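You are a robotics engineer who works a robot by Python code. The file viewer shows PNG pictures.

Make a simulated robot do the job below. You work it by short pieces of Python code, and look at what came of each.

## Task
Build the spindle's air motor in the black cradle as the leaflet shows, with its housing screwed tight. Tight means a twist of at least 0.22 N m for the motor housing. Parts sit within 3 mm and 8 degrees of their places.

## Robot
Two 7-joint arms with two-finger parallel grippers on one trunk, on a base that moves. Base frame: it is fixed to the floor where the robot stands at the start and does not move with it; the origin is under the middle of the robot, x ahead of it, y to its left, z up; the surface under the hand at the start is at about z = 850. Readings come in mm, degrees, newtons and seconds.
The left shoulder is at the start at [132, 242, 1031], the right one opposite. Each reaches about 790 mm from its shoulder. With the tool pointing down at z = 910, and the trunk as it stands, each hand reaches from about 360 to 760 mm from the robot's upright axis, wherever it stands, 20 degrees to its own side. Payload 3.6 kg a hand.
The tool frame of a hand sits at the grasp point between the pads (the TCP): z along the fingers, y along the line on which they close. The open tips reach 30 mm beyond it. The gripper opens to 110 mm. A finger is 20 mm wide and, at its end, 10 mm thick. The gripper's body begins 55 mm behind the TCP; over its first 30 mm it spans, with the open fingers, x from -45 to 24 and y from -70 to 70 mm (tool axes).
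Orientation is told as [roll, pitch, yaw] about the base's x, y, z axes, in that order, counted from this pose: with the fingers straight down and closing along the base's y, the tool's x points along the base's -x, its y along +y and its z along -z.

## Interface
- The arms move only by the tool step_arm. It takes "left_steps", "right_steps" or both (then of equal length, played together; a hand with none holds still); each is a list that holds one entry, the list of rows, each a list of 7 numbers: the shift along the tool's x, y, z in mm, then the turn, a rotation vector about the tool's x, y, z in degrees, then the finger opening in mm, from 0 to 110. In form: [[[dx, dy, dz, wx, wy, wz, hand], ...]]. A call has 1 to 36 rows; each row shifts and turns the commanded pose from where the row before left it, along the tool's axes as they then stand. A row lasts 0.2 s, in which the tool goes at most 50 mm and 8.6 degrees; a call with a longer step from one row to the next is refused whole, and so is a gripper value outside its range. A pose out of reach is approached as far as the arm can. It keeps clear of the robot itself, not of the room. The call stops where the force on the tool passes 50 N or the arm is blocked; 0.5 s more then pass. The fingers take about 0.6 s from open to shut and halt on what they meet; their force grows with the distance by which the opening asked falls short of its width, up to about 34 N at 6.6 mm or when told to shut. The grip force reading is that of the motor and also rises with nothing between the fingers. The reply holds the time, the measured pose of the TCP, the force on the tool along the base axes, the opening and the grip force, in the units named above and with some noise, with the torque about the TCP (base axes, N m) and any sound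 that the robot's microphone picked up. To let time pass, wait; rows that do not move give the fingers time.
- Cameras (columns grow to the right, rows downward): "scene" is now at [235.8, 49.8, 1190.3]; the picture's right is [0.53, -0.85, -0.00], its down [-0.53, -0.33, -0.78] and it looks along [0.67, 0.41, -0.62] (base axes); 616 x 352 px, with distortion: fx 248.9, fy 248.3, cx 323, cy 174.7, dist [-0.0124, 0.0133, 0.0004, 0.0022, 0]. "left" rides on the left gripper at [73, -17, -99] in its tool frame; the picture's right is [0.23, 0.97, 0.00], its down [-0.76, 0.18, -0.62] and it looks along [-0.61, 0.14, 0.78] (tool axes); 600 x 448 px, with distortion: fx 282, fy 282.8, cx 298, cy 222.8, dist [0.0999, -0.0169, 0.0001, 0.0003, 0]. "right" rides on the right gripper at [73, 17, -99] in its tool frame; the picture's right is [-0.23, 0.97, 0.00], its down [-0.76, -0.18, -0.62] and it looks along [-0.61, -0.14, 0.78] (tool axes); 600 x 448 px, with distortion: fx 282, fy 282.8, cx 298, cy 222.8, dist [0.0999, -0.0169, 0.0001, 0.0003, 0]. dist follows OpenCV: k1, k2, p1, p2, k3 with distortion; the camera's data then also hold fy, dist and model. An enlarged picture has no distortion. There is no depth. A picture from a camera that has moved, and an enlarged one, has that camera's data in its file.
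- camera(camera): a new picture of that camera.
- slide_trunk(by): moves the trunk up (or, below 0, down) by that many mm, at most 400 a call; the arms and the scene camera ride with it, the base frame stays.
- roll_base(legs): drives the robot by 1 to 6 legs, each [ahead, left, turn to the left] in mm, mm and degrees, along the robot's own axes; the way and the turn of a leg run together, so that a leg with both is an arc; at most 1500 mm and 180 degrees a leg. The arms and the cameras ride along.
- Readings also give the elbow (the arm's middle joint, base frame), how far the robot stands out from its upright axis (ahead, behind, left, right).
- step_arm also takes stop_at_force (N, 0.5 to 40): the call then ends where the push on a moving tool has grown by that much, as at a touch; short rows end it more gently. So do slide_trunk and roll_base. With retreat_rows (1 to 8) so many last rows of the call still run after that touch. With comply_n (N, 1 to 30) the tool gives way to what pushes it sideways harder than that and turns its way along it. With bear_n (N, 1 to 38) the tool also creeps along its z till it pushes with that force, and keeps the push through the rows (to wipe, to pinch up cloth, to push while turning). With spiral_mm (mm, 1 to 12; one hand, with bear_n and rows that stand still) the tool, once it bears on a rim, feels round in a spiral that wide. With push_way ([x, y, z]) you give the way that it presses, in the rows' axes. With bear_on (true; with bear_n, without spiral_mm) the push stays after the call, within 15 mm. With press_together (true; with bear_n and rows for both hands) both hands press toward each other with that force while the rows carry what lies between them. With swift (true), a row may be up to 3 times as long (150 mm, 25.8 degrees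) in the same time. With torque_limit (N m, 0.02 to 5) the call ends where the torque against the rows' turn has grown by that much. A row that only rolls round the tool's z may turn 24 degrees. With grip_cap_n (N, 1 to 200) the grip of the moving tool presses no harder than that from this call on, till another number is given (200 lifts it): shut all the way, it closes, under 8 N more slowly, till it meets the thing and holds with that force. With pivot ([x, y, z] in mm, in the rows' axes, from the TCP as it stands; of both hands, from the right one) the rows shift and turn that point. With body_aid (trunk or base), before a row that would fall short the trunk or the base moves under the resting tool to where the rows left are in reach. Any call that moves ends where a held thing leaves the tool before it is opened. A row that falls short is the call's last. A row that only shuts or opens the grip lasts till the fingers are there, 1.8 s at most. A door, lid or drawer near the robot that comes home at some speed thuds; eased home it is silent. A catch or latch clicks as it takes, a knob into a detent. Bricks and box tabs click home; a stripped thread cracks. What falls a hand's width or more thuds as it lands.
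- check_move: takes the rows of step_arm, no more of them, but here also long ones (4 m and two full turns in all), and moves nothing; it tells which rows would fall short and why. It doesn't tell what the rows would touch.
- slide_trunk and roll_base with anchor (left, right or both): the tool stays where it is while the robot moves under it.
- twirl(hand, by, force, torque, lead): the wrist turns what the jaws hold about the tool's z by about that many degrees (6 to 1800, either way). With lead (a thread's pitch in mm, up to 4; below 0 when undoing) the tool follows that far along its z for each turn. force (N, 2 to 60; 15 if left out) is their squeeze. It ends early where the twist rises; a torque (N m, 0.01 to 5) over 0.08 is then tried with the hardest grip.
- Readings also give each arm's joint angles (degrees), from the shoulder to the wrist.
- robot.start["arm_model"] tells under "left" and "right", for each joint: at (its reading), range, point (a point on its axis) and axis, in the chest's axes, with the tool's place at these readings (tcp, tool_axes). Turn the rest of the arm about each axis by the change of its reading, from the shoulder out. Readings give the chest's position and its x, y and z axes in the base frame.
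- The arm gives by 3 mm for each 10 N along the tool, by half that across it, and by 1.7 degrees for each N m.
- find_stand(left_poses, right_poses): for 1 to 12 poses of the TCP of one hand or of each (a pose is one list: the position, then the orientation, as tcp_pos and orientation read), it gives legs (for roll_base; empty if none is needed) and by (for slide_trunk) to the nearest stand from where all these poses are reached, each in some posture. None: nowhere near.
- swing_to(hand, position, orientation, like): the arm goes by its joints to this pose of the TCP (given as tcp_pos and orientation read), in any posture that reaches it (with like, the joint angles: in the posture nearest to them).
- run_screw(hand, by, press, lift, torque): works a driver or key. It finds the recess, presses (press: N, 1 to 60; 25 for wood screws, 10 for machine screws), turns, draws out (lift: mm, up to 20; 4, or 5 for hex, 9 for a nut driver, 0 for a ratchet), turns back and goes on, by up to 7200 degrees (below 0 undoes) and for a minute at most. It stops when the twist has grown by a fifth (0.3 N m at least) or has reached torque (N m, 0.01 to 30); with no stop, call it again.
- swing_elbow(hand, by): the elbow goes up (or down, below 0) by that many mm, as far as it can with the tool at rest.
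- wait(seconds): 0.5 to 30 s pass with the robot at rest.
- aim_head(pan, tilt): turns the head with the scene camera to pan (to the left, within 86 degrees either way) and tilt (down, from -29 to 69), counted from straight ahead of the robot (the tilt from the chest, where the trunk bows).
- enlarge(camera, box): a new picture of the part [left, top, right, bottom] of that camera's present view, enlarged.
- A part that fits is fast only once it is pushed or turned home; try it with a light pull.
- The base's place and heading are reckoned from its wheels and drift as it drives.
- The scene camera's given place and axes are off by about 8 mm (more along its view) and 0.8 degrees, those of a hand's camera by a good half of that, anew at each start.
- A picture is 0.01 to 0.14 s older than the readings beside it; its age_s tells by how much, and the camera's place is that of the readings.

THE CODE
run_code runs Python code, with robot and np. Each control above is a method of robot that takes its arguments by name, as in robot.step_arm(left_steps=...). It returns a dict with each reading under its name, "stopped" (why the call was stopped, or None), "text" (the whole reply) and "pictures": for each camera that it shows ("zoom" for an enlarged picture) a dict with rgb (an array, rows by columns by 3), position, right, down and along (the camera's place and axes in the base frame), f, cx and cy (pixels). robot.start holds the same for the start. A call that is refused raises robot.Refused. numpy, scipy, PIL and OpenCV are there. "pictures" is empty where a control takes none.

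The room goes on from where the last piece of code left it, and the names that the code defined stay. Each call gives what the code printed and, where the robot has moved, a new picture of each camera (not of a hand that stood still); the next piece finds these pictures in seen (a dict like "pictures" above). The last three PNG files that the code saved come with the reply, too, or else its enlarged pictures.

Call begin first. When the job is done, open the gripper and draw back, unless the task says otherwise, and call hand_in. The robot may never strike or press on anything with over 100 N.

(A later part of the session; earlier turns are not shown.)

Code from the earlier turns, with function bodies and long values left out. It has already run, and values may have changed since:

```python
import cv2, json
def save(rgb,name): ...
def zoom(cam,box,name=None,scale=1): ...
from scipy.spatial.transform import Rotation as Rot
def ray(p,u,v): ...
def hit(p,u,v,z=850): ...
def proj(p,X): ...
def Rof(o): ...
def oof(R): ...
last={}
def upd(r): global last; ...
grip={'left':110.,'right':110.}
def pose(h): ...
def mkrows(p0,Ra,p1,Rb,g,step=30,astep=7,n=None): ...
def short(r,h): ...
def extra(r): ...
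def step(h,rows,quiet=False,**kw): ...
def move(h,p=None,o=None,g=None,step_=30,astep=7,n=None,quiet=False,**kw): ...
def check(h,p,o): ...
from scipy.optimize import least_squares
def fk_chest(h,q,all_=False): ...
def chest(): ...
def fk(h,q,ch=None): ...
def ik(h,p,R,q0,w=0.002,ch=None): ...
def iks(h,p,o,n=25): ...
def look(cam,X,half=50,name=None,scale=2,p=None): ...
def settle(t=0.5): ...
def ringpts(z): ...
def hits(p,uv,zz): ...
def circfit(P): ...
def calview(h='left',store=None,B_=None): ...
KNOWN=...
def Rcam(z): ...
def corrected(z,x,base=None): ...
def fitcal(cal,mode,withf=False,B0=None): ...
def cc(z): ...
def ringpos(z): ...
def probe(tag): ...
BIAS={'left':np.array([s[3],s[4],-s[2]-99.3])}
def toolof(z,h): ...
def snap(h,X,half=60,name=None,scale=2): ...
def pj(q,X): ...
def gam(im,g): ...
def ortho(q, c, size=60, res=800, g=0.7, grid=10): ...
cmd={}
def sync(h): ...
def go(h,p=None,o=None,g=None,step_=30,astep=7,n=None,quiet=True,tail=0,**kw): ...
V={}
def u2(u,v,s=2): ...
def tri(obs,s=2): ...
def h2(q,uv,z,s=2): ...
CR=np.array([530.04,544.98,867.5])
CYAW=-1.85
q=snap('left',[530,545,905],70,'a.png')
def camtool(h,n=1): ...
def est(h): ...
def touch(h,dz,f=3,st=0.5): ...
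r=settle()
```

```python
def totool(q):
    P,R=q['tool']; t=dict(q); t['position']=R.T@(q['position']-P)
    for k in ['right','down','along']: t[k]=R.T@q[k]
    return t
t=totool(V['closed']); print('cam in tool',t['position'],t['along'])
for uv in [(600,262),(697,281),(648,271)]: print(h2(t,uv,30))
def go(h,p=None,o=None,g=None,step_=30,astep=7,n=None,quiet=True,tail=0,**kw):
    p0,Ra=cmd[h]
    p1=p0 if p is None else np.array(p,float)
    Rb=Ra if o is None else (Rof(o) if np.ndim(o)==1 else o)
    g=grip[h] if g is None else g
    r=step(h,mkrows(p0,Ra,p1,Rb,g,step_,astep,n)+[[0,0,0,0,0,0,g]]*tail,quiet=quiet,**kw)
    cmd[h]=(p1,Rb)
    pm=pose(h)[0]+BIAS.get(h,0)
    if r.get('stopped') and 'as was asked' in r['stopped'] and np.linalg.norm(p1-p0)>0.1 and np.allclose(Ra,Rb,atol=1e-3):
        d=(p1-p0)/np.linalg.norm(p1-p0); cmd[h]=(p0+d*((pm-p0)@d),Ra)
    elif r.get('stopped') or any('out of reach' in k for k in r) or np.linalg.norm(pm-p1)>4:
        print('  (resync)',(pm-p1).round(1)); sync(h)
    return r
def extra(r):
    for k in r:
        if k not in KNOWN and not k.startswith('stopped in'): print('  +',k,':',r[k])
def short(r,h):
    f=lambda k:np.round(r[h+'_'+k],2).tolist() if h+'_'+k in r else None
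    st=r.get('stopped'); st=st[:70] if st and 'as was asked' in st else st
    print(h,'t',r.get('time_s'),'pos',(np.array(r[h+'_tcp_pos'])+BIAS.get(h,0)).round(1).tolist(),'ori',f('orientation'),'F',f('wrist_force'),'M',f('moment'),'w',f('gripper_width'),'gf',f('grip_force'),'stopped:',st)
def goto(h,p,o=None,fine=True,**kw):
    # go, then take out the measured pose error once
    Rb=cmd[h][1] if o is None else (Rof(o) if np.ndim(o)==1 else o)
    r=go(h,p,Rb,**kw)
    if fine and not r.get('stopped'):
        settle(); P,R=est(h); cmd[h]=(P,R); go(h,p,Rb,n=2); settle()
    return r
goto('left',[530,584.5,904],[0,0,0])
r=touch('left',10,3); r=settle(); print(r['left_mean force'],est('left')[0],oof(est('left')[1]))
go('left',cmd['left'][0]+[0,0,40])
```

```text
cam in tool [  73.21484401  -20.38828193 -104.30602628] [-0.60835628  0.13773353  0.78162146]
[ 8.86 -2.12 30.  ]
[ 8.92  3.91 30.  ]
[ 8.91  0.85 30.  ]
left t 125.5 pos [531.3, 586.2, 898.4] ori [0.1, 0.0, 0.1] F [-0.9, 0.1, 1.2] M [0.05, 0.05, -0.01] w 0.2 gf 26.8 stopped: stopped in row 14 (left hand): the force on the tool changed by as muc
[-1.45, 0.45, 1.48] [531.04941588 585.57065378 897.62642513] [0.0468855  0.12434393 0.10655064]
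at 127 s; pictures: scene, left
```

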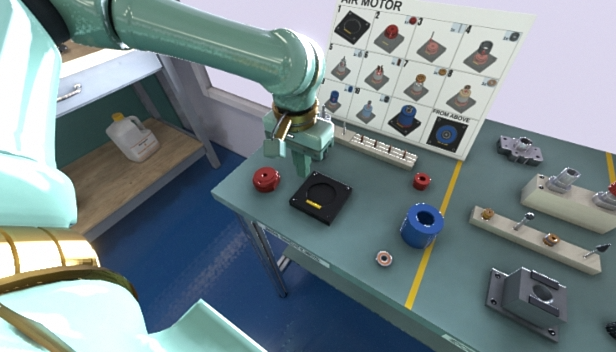

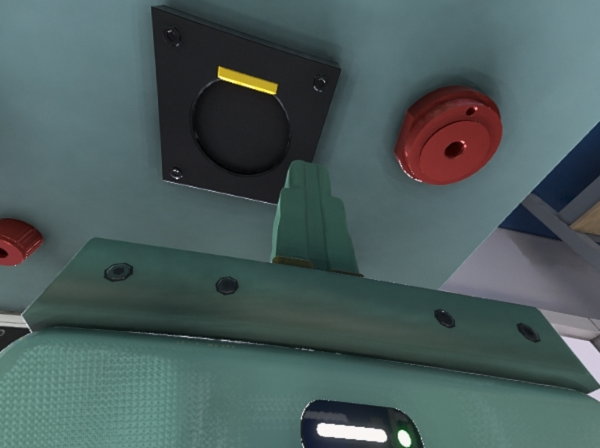

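```python
from scipy.ndimage import map_coordinates
def circ(c,r,a0=0,a1=360,n=None,Rm_=None):
    n=n or int(np.clip(abs(a1-a0)/360*r*6,16,90))
    a=np.radians(np.linspace(a0,a1,n,endpoint=(abs(a1-a0)<359)))
    P=np.c_[r*np.cos(a),r*np.sin(a),0*a]; T=np.c_[-np.sin(a),np.cos(a),0*a]
    if Rm_ is not None: P=P@Rm_.T; T=T@Rm_.T
    return P+np.array(c,float),T
def seg(a,b,n=20):
    a=np.array(a,float);b=np.array(b,float); s=np.linspace(0,1,n)[:,None]
    return a+(b-a)*s,np.tile((b-a)/np.linalg.norm(b-a),(n,1))
def prep(q):
    if 'lg' not in q:
        q['lg']=cv2.GaussianBlur(np.sqrt(q['rgb'].astype(np.float32)+4),(0,0),0.7)
    return q['lg']
def edges(q,P,T,srch,minst=0.12):
    im=prep(q); uv=pj(q,P); t=pj(q,P+T*0.05)-uv; t/=np.linalg.norm(t,axis=1)[:,None]; nrm=np.c_[-t[:,1],t[:,0]]
    s=np.arange(-srch-1,srch+1.01,0.25); prof=0
    for dt in (-1.5,0,1.5):
        xy=uv[:,None,:]+nrm[:,None,:]*s[None,:,None]+dt*t[:,None,:]
        prof=prof+np.stack([map_coordinates(im[...,k],[xy[...,1],xy[...,0]],order=1,mode='nearest') for k in range(3)],-1)/3
    g=np.linalg.norm(prof[:,8:]-prof[:,:-8],axis=2)/2; ss=s[4:-4]
    gw=g*(1-0.35*(ss/srch)**2)
    i=gw.argmax(1); st=g[np.arange(len(i)),i]
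    ic=np.clip(i,1,len(ss)-2); a,b,c=[g[np.arange(len(i)),ic+k] for k in(-1,0,1)]
    off=np.clip(0.5*(a-c)/np.minimum(a-2*b+c,-1e-6),-1,1)*0.25
    H,W=im.shape[:2]
    ok=(st>minst)&(i>0)&(i<len(ss)-1)&(uv[:,0]>3)&(uv[:,0]<W-4)&(uv[:,1]>3)&(uv[:,1]<H-4)
    return uv+nrm*(ss[ic]+off)[:,None],nrm,ok
def efit(qs,model,x0,srch=(8,4,2,1.5),prior=None,minst=0.12,verbose=True):
    # model(x,k) -> list of (P,T) for view k
    x=np.array(x0,float); x00=x.copy()
    def cat(x,k):
        L=model(x,k); return np.concatenate([l[0] for l in L]),np.concatenate([l[1] for l in L])
    for sr in srch:
        E=[edges(q,*cat(x,k),sr,minst) for k,q in enumerate(qs)]
        def f(v):
            r=[(((pj(q,cat(v,k)[0])-e[0])*e[1]).sum(1))[e[2]] for k,(q,e) in enumerate(zip(qs,E))]
            if prior is not None: r.append((v-x00)/np.array(prior)*0.5)
            return np.concatenate(r)
        s=least_squares(f,x,loss='cauchy',f_scale=max(0.4,sr/5)); x=s.x
    if verbose: print('fit',x.round(2),'n',sum(e[2].sum() for e in E),'/',sum(len(e[2]) for e in E),'med',np.median(np.abs(s.fun)).round(2))
    return x
def draw(q,curves,scale=2,g=0.7,col=(0,255,0),im=None):
    if im is None: im=cv2.resize(gam(q['rgb'],g),None,fx=scale,fy=scale,interpolation=cv2.INTER_CUBIC).copy()
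    for P,T in curves:
        for u,v in pj(q,P):
            if abs(u)<5000 and abs(v)<5000: cv2.circle(im,(int(round(((u+.5)*scale-.5)*16)),int(round(((v+.5)*scale-.5)*16))),16,col,-1,cv2.LINE_AA,4)
    return im
def dirv(a): return np.array([np.cos(np.radians(a)),np.sin(np.radians(a)),0])
qs=[V['rd0'],V['rd1'],V['rd2']]; camaz=[180,90,0]
def redm(x,k):
    c=np.array([x[0],x[1],0])+(np.array([x[13+2*(k-1)],x[14+2*(k-1)],0]) if k else 0); a=x[2]; Z=np.array([0,0,1.])
    return [circ(c+Z*x[3],x[4],n=80), circ(c+Z*x[5]-dirv(a)*x[6],x[7],n=70), circ(c+Z*x[5],x[8],n=30), circ(c+Z*x[3]+dirv(a)*x[9],x[10],n=20), circ(c+Z*x[11],x[12],camaz[k]-40,camaz[k]+40,n=25)]
x0=[509.09,673.9,188.4,874.9,25,877.1,2,19.2,6,21.5,2.7,864,29,0,0,0,0]
save(np.hstack([draw(q,redm(x0,k),1.5) for k,q in enumerate(qs[:2])]),'a.png')
xr=efit(qs,redm,x0,srch=(6,4,2,1.5),prior=[5]*13+[.3]*4)
save(np.hstack([draw(q,redm(xr,k),1.5) for k,q in enumerate(qs[:2])]),'a.png');save(draw(qs[2],redm(xr,2),2),'b.png')
```

```text
fit [ 5.0822e+02  6.7276e+02  1.8791e+02  8.7338e+02  2.5680e+01  8.7476e+02
  2.3300e+00  1.9410e+01  5.2900e+00  2.1780e+01  2.2300e+00  8.6301e+02
  2.9710e+01  1.2400e+00 -4.0000e-02 -7.0000e-02  9.3000e-01] n 634 / 675 med 0.28
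at 127 s; pictures: a.png, b.png
```

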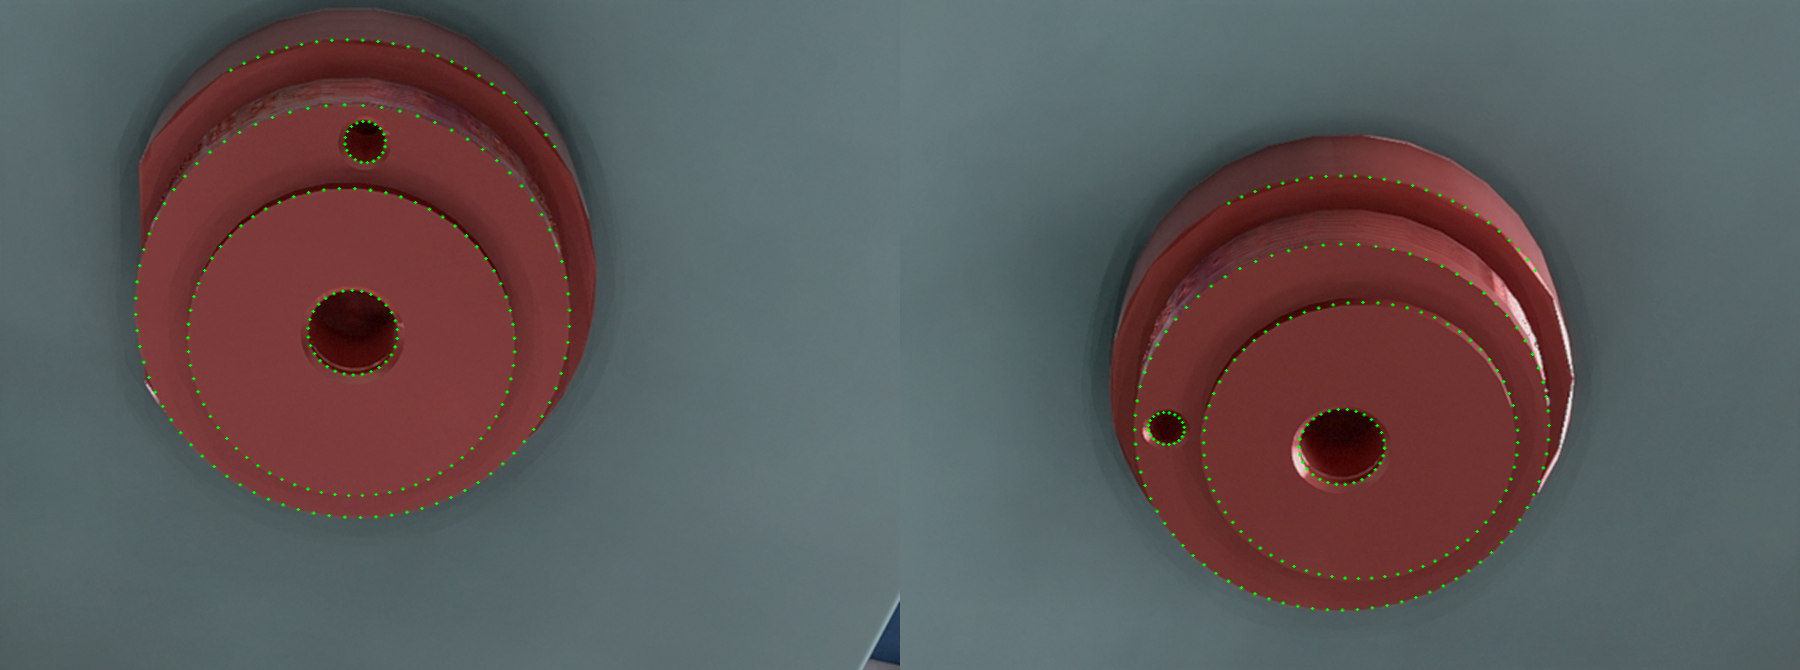

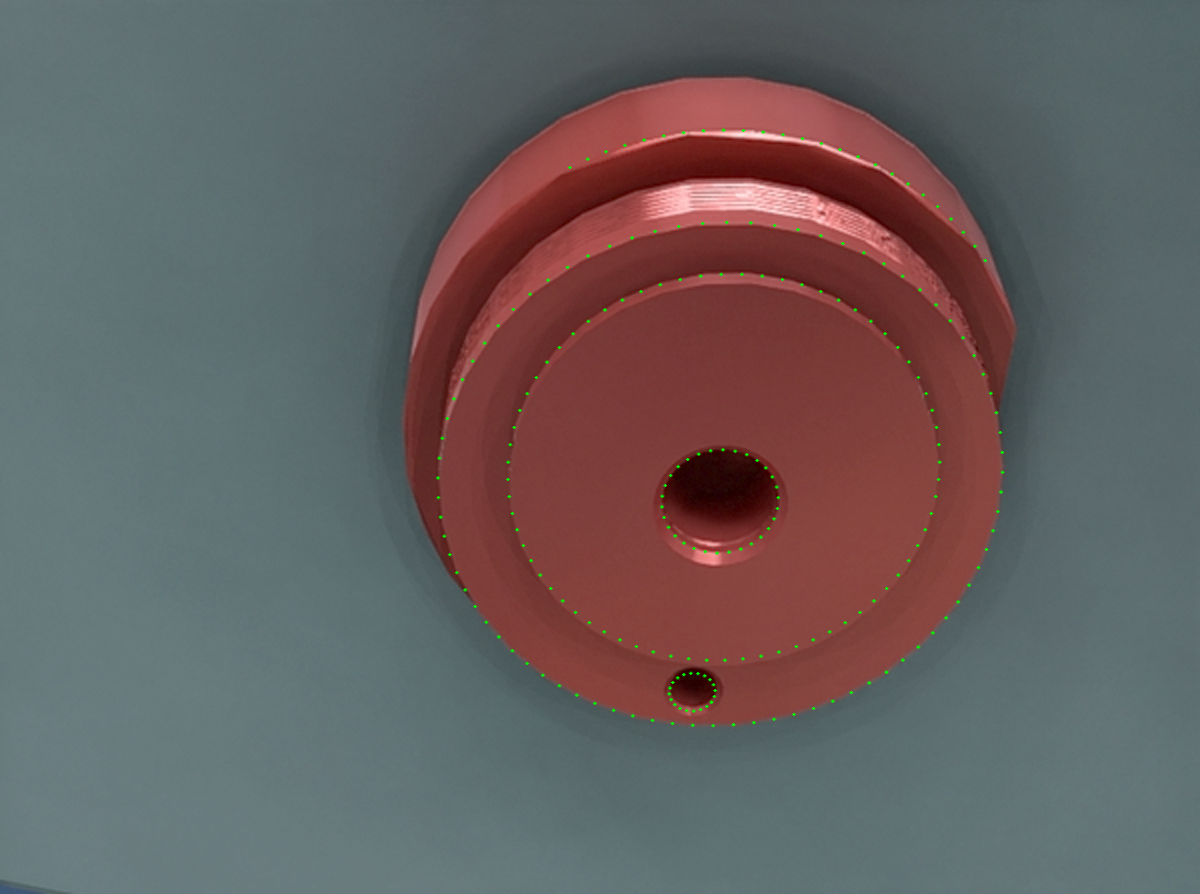

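```python
np.set_printoptions(suppress=True,linewidth=160)
a=h2(V['rd0'],(140,162),863,1.5); b=h2(V['rd0'],(146,382),863,1.5); print(a,b,np.degrees(np.arctan2(*(a-b)[1::-1])), np.cross((b-a)/np.linalg.norm(b-a),np.r_[xr[:2],863]-a))
ZV=np.array([0,0,1.])
def redshape(c,a,camaz=None,Rm_=None):
    # c: centre on the plane of the thread's top
    return [circ(c,25.68,n=80), circ(c+ZV*1.4-dirv(a)*2.33,19.41,n=70), circ(c+ZV*1.4,5.29,n=30), circ(c+dirv(a)*21.78,2.23,n=20)]
GY=0.85
def tcp_for(X,R,depth=30):
    # TCP position that puts world point X on the grip's middle line, 'depth' along the tool
    return np.array(X,float)-R@np.array([0,GY,depth])
Rg=Rof([0,0,40])
goto('left',tcp_for([508.6,673,885],Rg),Rg,g=75)
q=snap('left',[508.6,673,870],100)
x=efit([q],lambda x,k:redshape(x[:3],x[3]),[508.6,673,873.6,187.9],srch=(12,6,3,1.5))
print(q['tool'][0],oof(q['tool'][1]), 'rel',q['tool'][1].T@(x[:3]-q['tool'][0]))
save(draw(q,redshape(x[:3],x[3])),'a.png')
```

```text
[498.13 644.88 863.  ] [525.85 648.9  863.  ] -171.7483981440527 [ 0.          0.         26.13798835]
fit [508.78 674.66 874.84 188.98] n 199 / 200 med 0.33
[508.67829507 673.32411982 916.54622002] [-0.07466903 -0.3660159  40.36013814] rel [-0.67567627  1.00265452 41.71167679]
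at 130 s; pictures: scene, left, a.png
```

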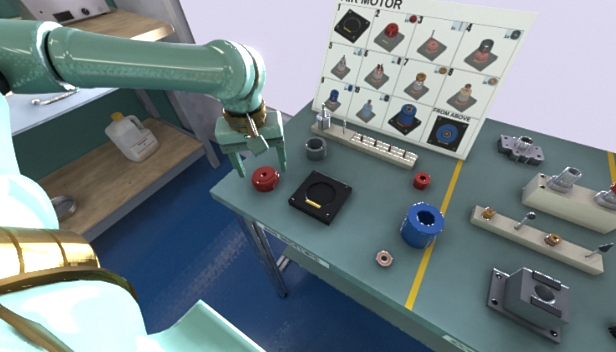

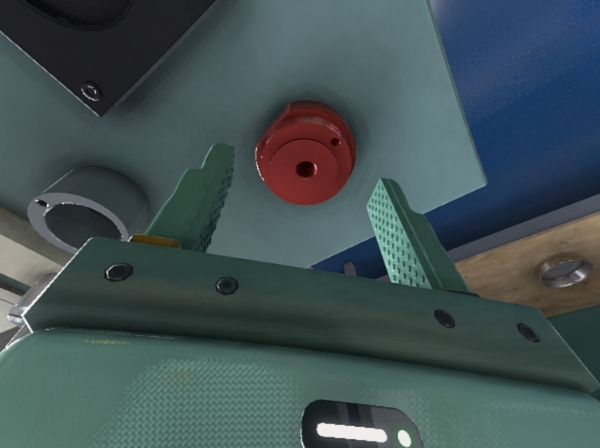

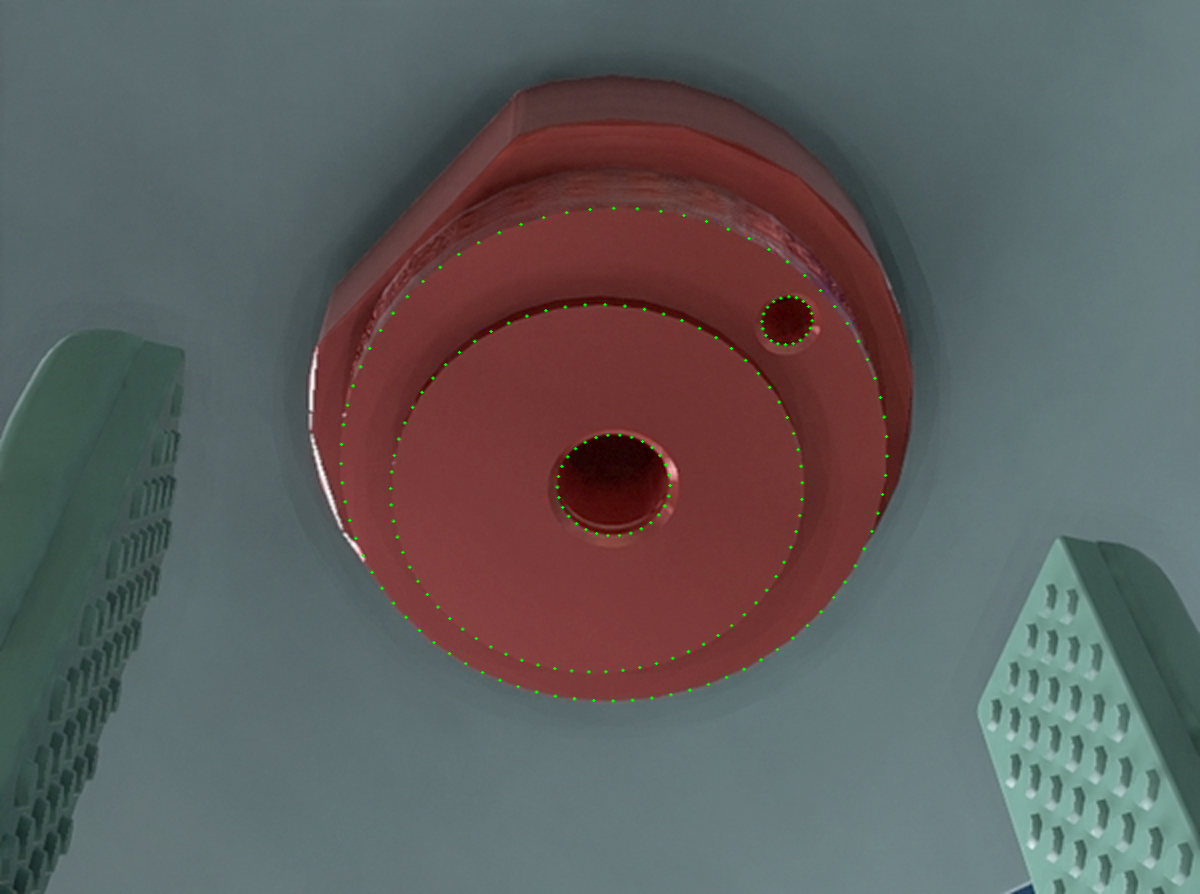

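```python
def rel(h,d,rv=None,g=None,**kw):
    # shift by d (base axes) from the commanded pose; rv: rotation vector in base axes (deg)
    p,R=cmd[h]
    Rb=R if rv is None else Rot.from_rotvec(rv,degrees=True).as_matrix()@R
    return go(h,p+np.array(d,float),Rb,g,**kw)
def grab(h,g=0,cap=None,n=3):
    kw={} if cap is None else dict(grip_cap_n=cap)
    r=step(h,[[0,0,0,0,0,0,g]]*n,quiet=False,**kw); return r
rel('left',[0.3,0.4,-20.3],step_=3,stop_at_force=4); settle(); short(last,'left')
grab('left',0)
r=settle(); print(r['left_mean force'])
rel('left',[0,0,30],step_=5); r=settle(); short(r,'left'); print(r['left_mean force'])
q=snap('left',cmd['left'][0]+[0,0,-22],130); t=totool(q)
save(draw(q,[]),'a.png')
```

```text
left t 132.7 pos [508.0, 673.3, 896.5] ori [-0.3, -0.4, 40.3] F [0.6, 0.0, 0.2] M [0.03, 0.0, 0.01] w 75.0 gf 0.0 stopped: None
left t 133.6 pos [508.2, 673.7, 896.2] ori [-0.2, -0.3, 40.3] F [-0.2, 0.3, 0.2] M [0.01, 0.0, -0.01] w 50.3 gf 34.2 stopped: None
[-0.29, -0.2, -0.23]
left t 136.2 pos [509.6, 673.8, 926.1] ori [-0.2, -0.3, 40.3] F [-0.2, -0.2, -2.2] M [0.01, -0.01, -0.02] w 50.3 gf 33.6 stopped: None
[-0.27, 0.17, -1.93]
at 136 s; pictures: scene, left, a.png
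```

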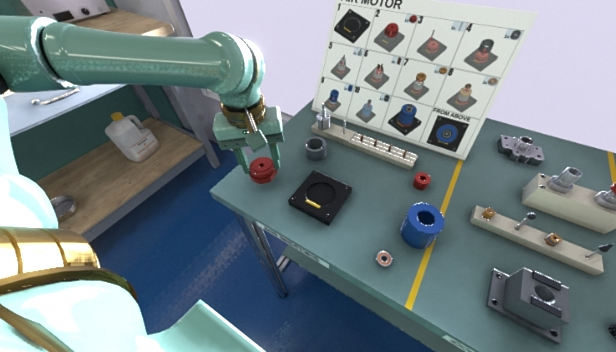

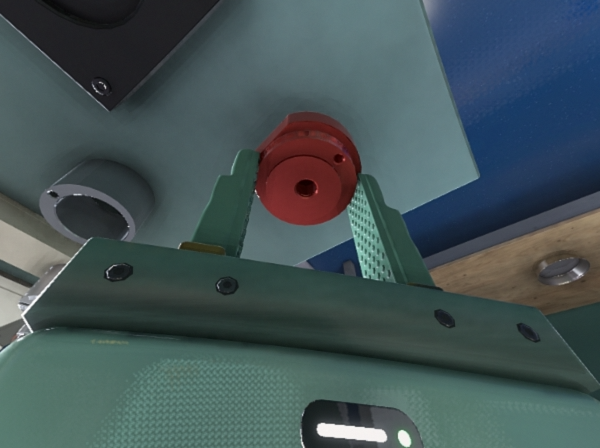

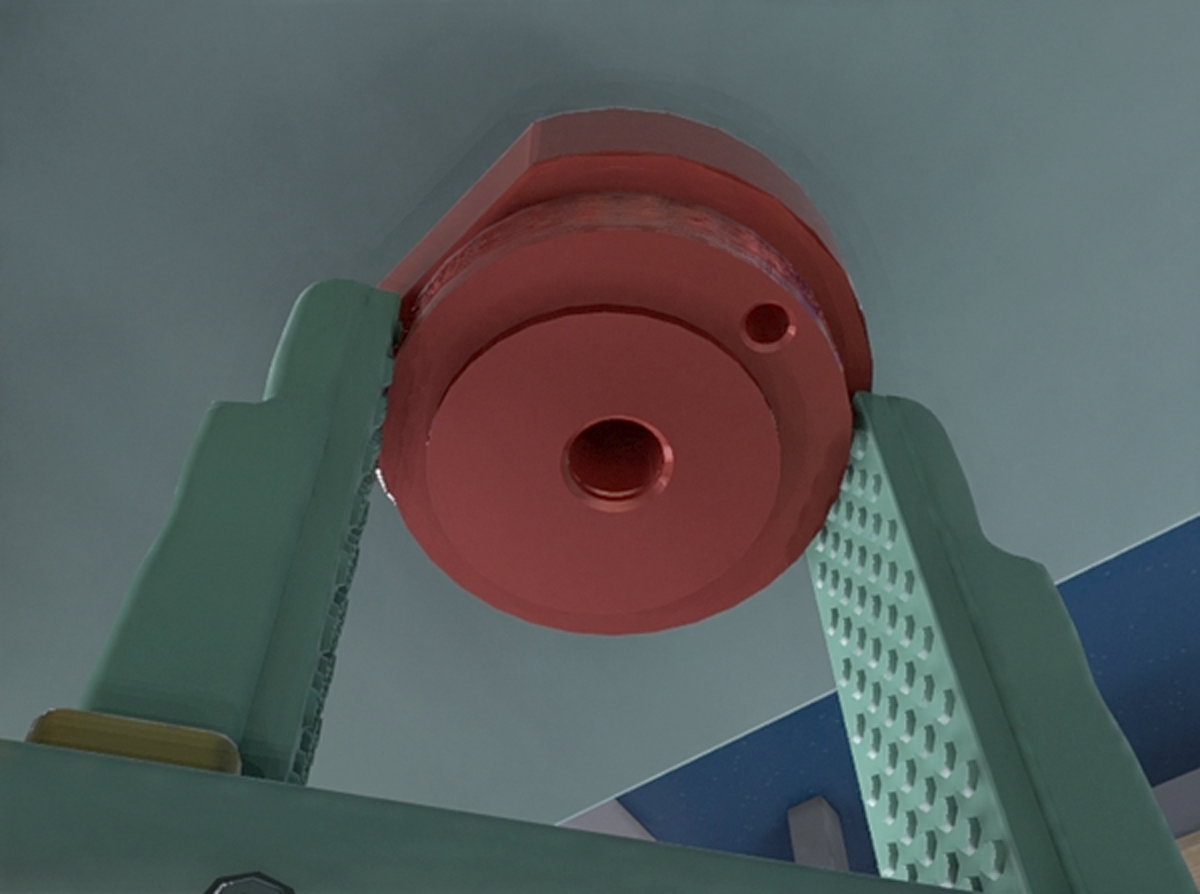

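```python
def cradleshape(c,a):
    ex=dirv(a); ey=dirv(a+90); c=np.array(c,float); h=47.85
    K=[c+h*(sx*ex+sy*ey) for sx,sy in[(-1,-1),(1,-1),(1,1),(-1,1)]]
    return [seg(K[i]*0.95+K[(i+1)%4]*0.05,K[i]*0.05+K[(i+1)%4]*0.95,30) for i in range(4)]
rel('left',[0,0,10])
Rp=Rof([0,0,-60.25])
goto('left',tcp_for([CR[0],CR[1],867.5+5+13.4],Rp),Rp,step_=20)
q=snap('left',CR+[0,0,10],160); P,R=q['tool']; print(P,oof(R))
c0=P+R@[-0.3,0.85,21.4]
xh=efit([q],lambda x,k:redshape(x[:3],x[3]),np.r_[c0,88.2],srch=(8,4,2,1.5))
xcr=efit([q],lambda x,k:cradleshape(x[:3],x[3]),np.r_[CR,CYAW],srch=(5,3,2,1.5))
print('held in tool',R.T@(xh[:3]-P),'diff',xcr[:3]-xh[:3],xcr[3]+90-xh[3])
save(draw(q,redshape(xh[:3],xh[3])+cradleshape(xcr[:3],xcr[3])),'a.png')
```

```text
[529.06967854 545.7174678  915.40360771] [  0.15590254  -0.35724363 -60.18821265]
fit [529.81 545.7  894.55  88.76] n 189 / 200 med 0.26
fit [530.23 544.84 867.82  -1.92] n 96 / 120 med 0.11
held in tool [-0.25754543  0.57780611 20.86050334] diff [  0.41342123  -0.85416192 -26.73031414] -0.6837829886477778
at 142 s; pictures: scene, left, a.png
```

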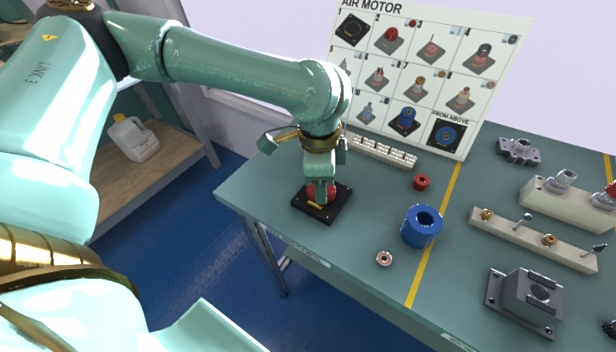

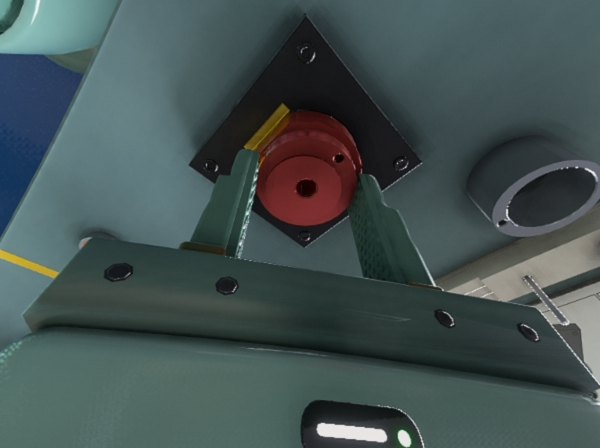

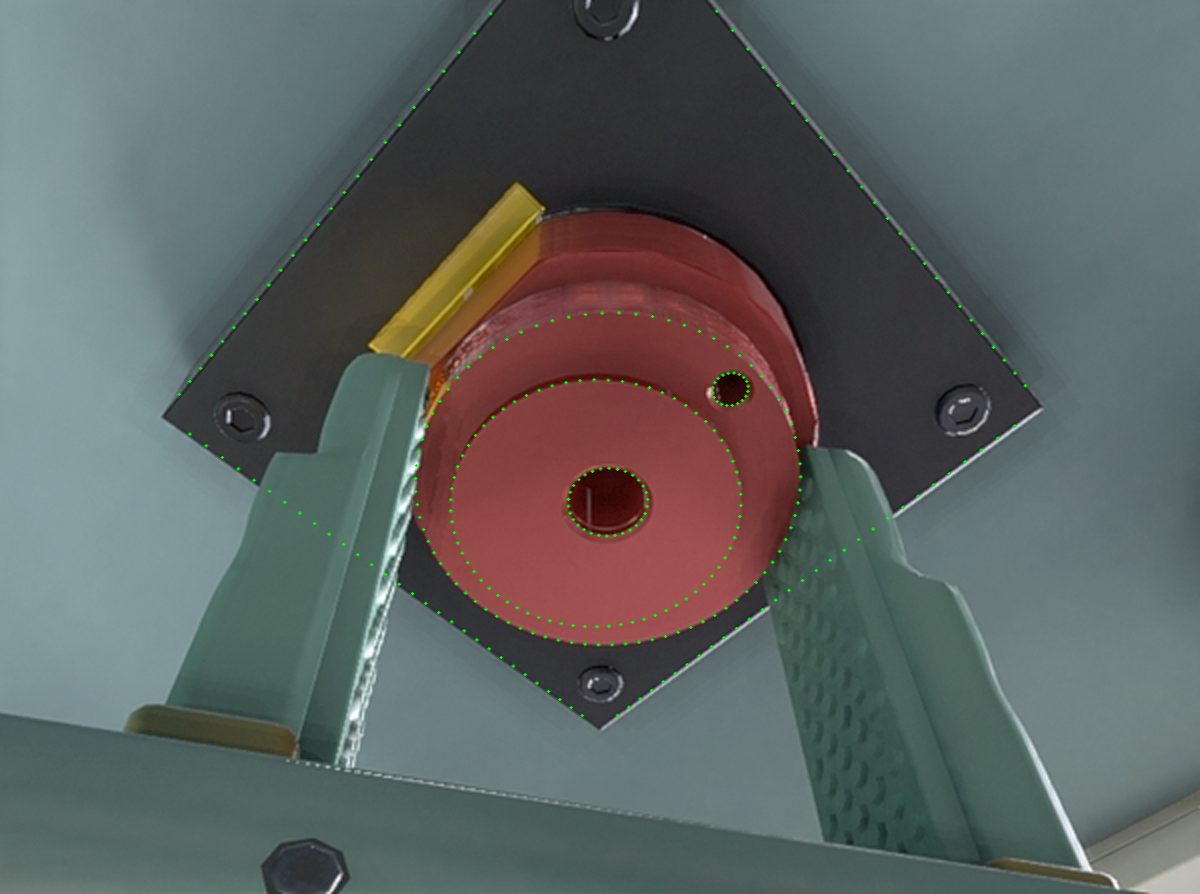

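```python
rel('left',[0.41,-0.85,0],rv=[0,0,-0.6],n=2); settle()
z0=cmd['left'][0][2]
r=touch('left',13,5); r=settle(); print(r['left_mean force'],est('left')[0],z0-cmd['left'][0][2])
def redcheck(name='a.png'):
    q=snap('left',CR+[0,0,10],160); P,R=q['tool']
    xh=efit([q],lambda x,k:redshape(x[:3],x[3]),np.r_[P+R@[-0.26,0.6,20.9],88.2],srch=(8,4,2,1.5))
    xcr=efit([q],lambda x,k:cradleshape(x[:3],x[3]),np.r_[CR,CYAW],srch=(5,3,2,1.5))
    print('held in tool',R.T@(xh[:3]-P),'diff',xcr[:3]-xh[:3],xcr[3]+90-xh[3])
    save(draw(q,redshape(xh[:3],xh[3])+cradleshape(xcr[:3],xcr[3])),name)
redcheck()
```

```text
left t 147.6 pos [530.9, 544.7, 907.8] ori [-0.1, -0.3, -60.6] F [-0.3, 0.8, -0.3] M [0.03, 0.02, 0.03] w 50.3 gf 34.0 stopped: stopped in row 20 (left hand): the force on the tool changed by as muc
[-0.13, 0.47, -1.4] [530.72056219 544.87728254 908.11676334] 8.102923284762483
fit [531.17 544.92 887.52  88.23] n 189 / 200 med 0.26
fit [529.94 545.43 869.72  -1.87] n 99 / 120 med 0.16
held in tool [-0.29004838  0.58413869 20.91407019] diff [ -1.2271869    0.50690999 -17.80047798] -0.09942031521526928
at 148 s; pictures: scene, left, a.png
```

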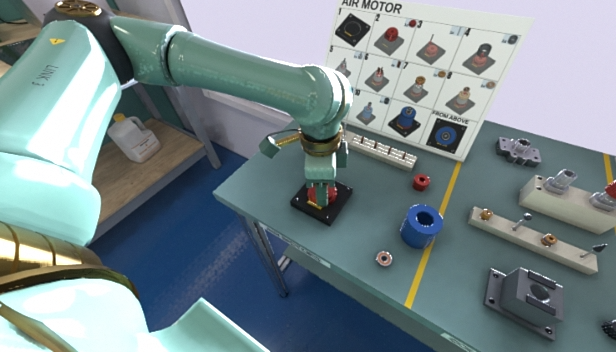

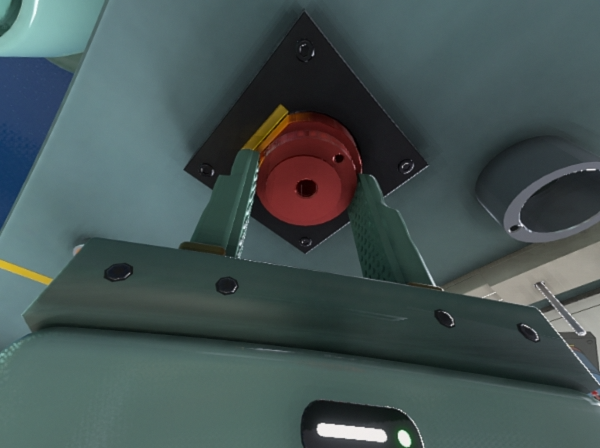

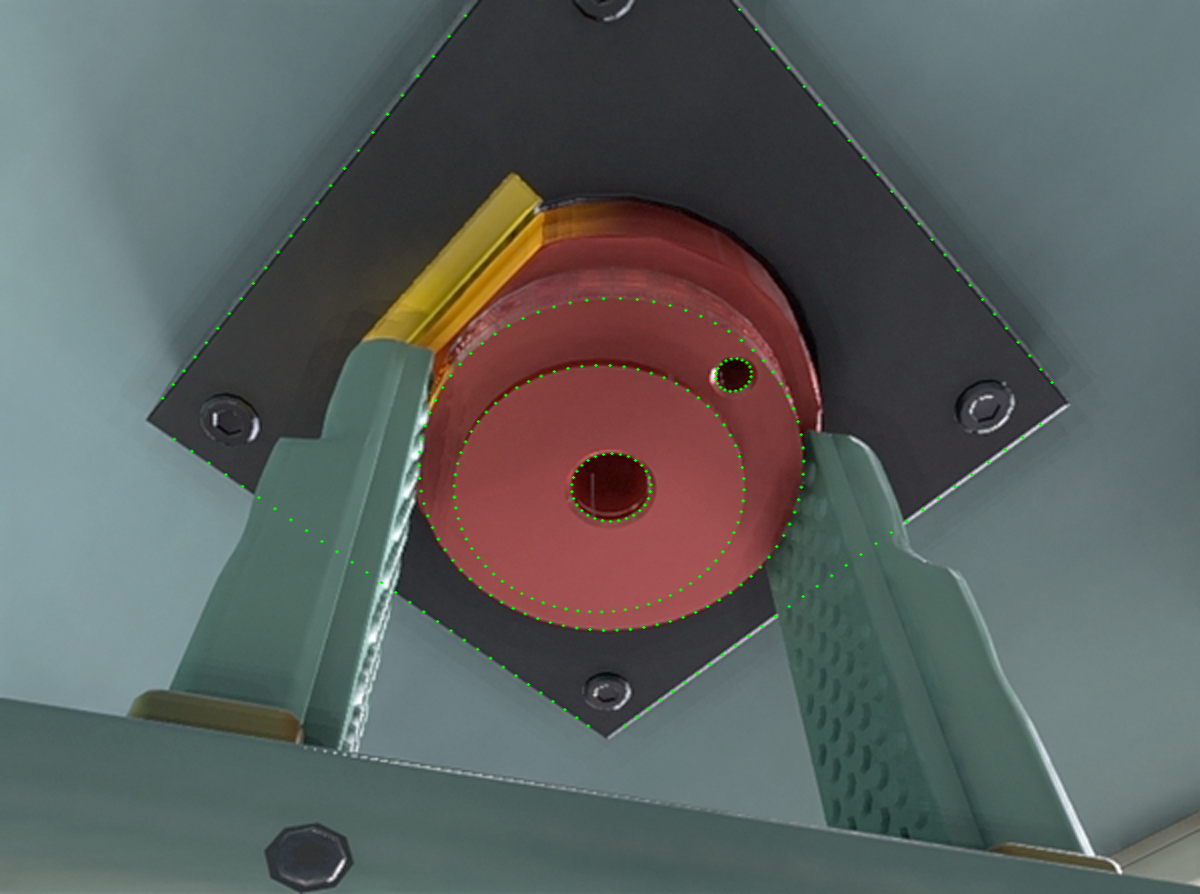

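```python
def press(h,f,n=6,**kw):
    r=step(h,[[0,0,0,0,0,0,grip[h]]]*n,quiet=False,bear_n=f,**kw)
    if h+'_mean force' in r: print('  mean F',r[h+'_mean force'])
    return r
r=press('left',10); print(r['text'][-400:]); redcheck('b.png')
r=settle(); short(r,'left'); print(r['left_mean force'])
```

```text
left t 149.4 pos [530.9, 544.8, 907.7] ori [-0.1, -0.4, -60.7] F [1.3, 0.4, 8.2] M [-0.03, 0.13, -0.01] w 50.3 gf 34.2 stopped: None
  mean F [-0.02, 0.73, 7.68]
3.2, -172.0]
right_elbow: [281.4, -128.4, 1326.6]
left joints allow a turn about the tool's z of: [220.0, -150.0]
trunk travel left (down, up): [-251.0, 512.0]
robot x, y, heading: [97.7, 340.1, -0.6]
stands out: [492.0, 314.0, 534.0, 542.0]
chest position: [169.4, 338.7, 1137.4]
chest axes: [[0.9807, -0.0087, -0.1955], [0.0089, 1.0, 0.0002], [0.1955, -0.0019, 0.9807]]
head pan, tilt: [30.0, 48.1]
fit [531.06 545.1  887.49  88.17] n 192 / 200 med 0.26
fit [529.93 545.44 869.65  -1.88] n 97 / 120 med 0.16
held in tool [-0.26433071  0.5955883  20.852032  ] diff [ -1.12029977   0.34001642 -17.84066015] -0.05428847046141527
left t 149.9 pos [530.8, 544.8, 907.7] ori [-0.1, -0.4, -60.7] F [1.9, 0.3, 8.9] M [-0.02, 0.11, 0.0] w 50.3 gf 33.9 stopped: None
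[1.69, 0.43, 8.63]
at 150 s; pictures: scene, b.png
```

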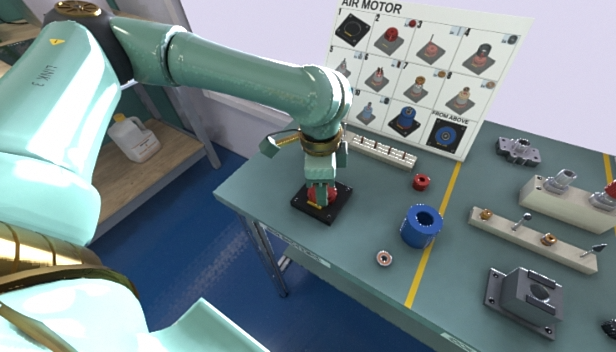

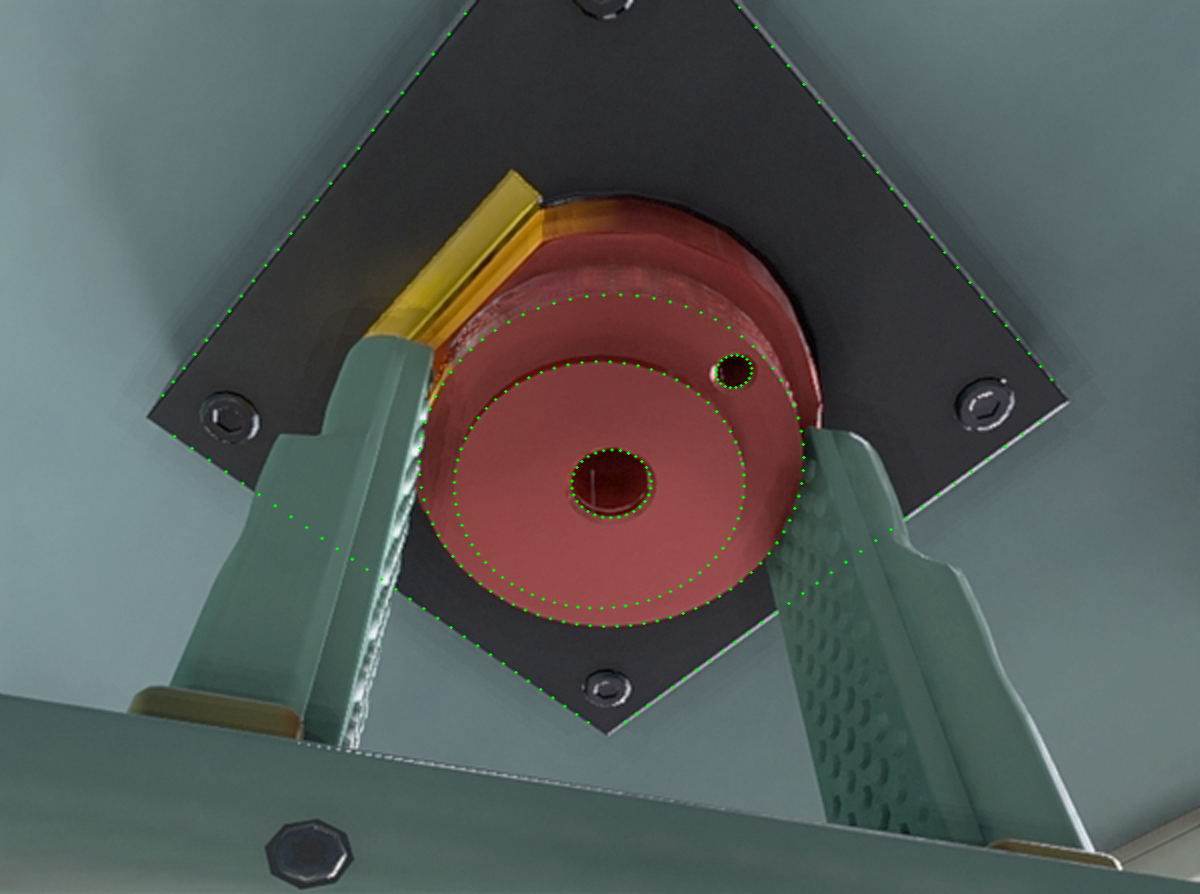

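```python
def unload(h,w=0.,tol=1.0,it=3):
    # back off along the vertical until the push is gone (w = weight carried)
    for i in range(it):
        r=settle(); F=np.array(r[h+'_mean force'])
        if F[2]+w<tol: break
        rel(h,[0,0,min(3.5,0.27*(F[2]+w))],n=2)
    P,R=est(h); cmd[h]=(P,R); print('unloaded',F,P.round(1))
unload('left',0.5)
step('left',[[0,0,0,0,0,0,70]]*2)
rel('left',[0,0,25],step_=6); settle()
def bothfit(name='a.png'):
    q=snap('left',CR+[0,0,10],150); P,R=q['tool']
    xcr=efit([q],lambda x,k:cradleshape(x[:3],x[3]),np.r_[CR,CYAW],srch=(6,3,2,1.5))
    xh=efit([q],lambda x,k:redshape(x[:3],x[3]),np.r_[xcr[:3]+[0,0,17.8],88.2],srch=(8,4,2,1.5))
    print('diff',xh[:3]-xcr[:3],xh[3]-xcr[3]-90)
    if name: save(draw(q,redshape(xh[:3],xh[3])+cradleshape(xcr[:3],xcr[3])),name)
    return q,xcr,xh
V['s1']=bothfit('a.png')
go('left',[535,545,940],[0,0,-150]); settle(); V['s2']=bothfit('b.png')
go('left',[525,545,940],[0,0,0]); settle(); V['s3']=bothfit('c.png')
```

```text
unloaded [0.47 1.1  1.05] [530.3 543.5 907.8]
left t 153.8 pos [530.4, 542.9, 906.7] ori [-0.1, -0.4, -60.6] F [0.4, -0.1, 0.0] M [0.03, 0.01, -0.01] w 70.3 gf 0.1 stopped: None
fit [529.77 545.03 868.45  -1.87] n 104 / 120 med 0.12
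fit [530.38 544.39 886.64  88.06] n 191 / 200 med 0.23
diff [ 0.60585901 -0.64135949 18.1842228 ] -0.0675528816665576
fit [530.46 544.5  869.59  -1.84] n 106 / 120 med 0.16
fit [529.91 543.85 887.25  86.4 ] n 165 / 200 med 0.22
diff [-0.54274933 -0.65128649 17.6563862 ] -1.7679920374199014
fit [530.04 545.29 868.34  -1.79] n 108 / 120 med 0.12
fit [530.78 545.12 886.44  88.26] n 194 / 200 med 0.35
diff [ 0.7432644  -0.16983188 18.09864339] 0.04257460069844399
at 165 s; pictures: scene, left, a.png, b.png, c.png
```

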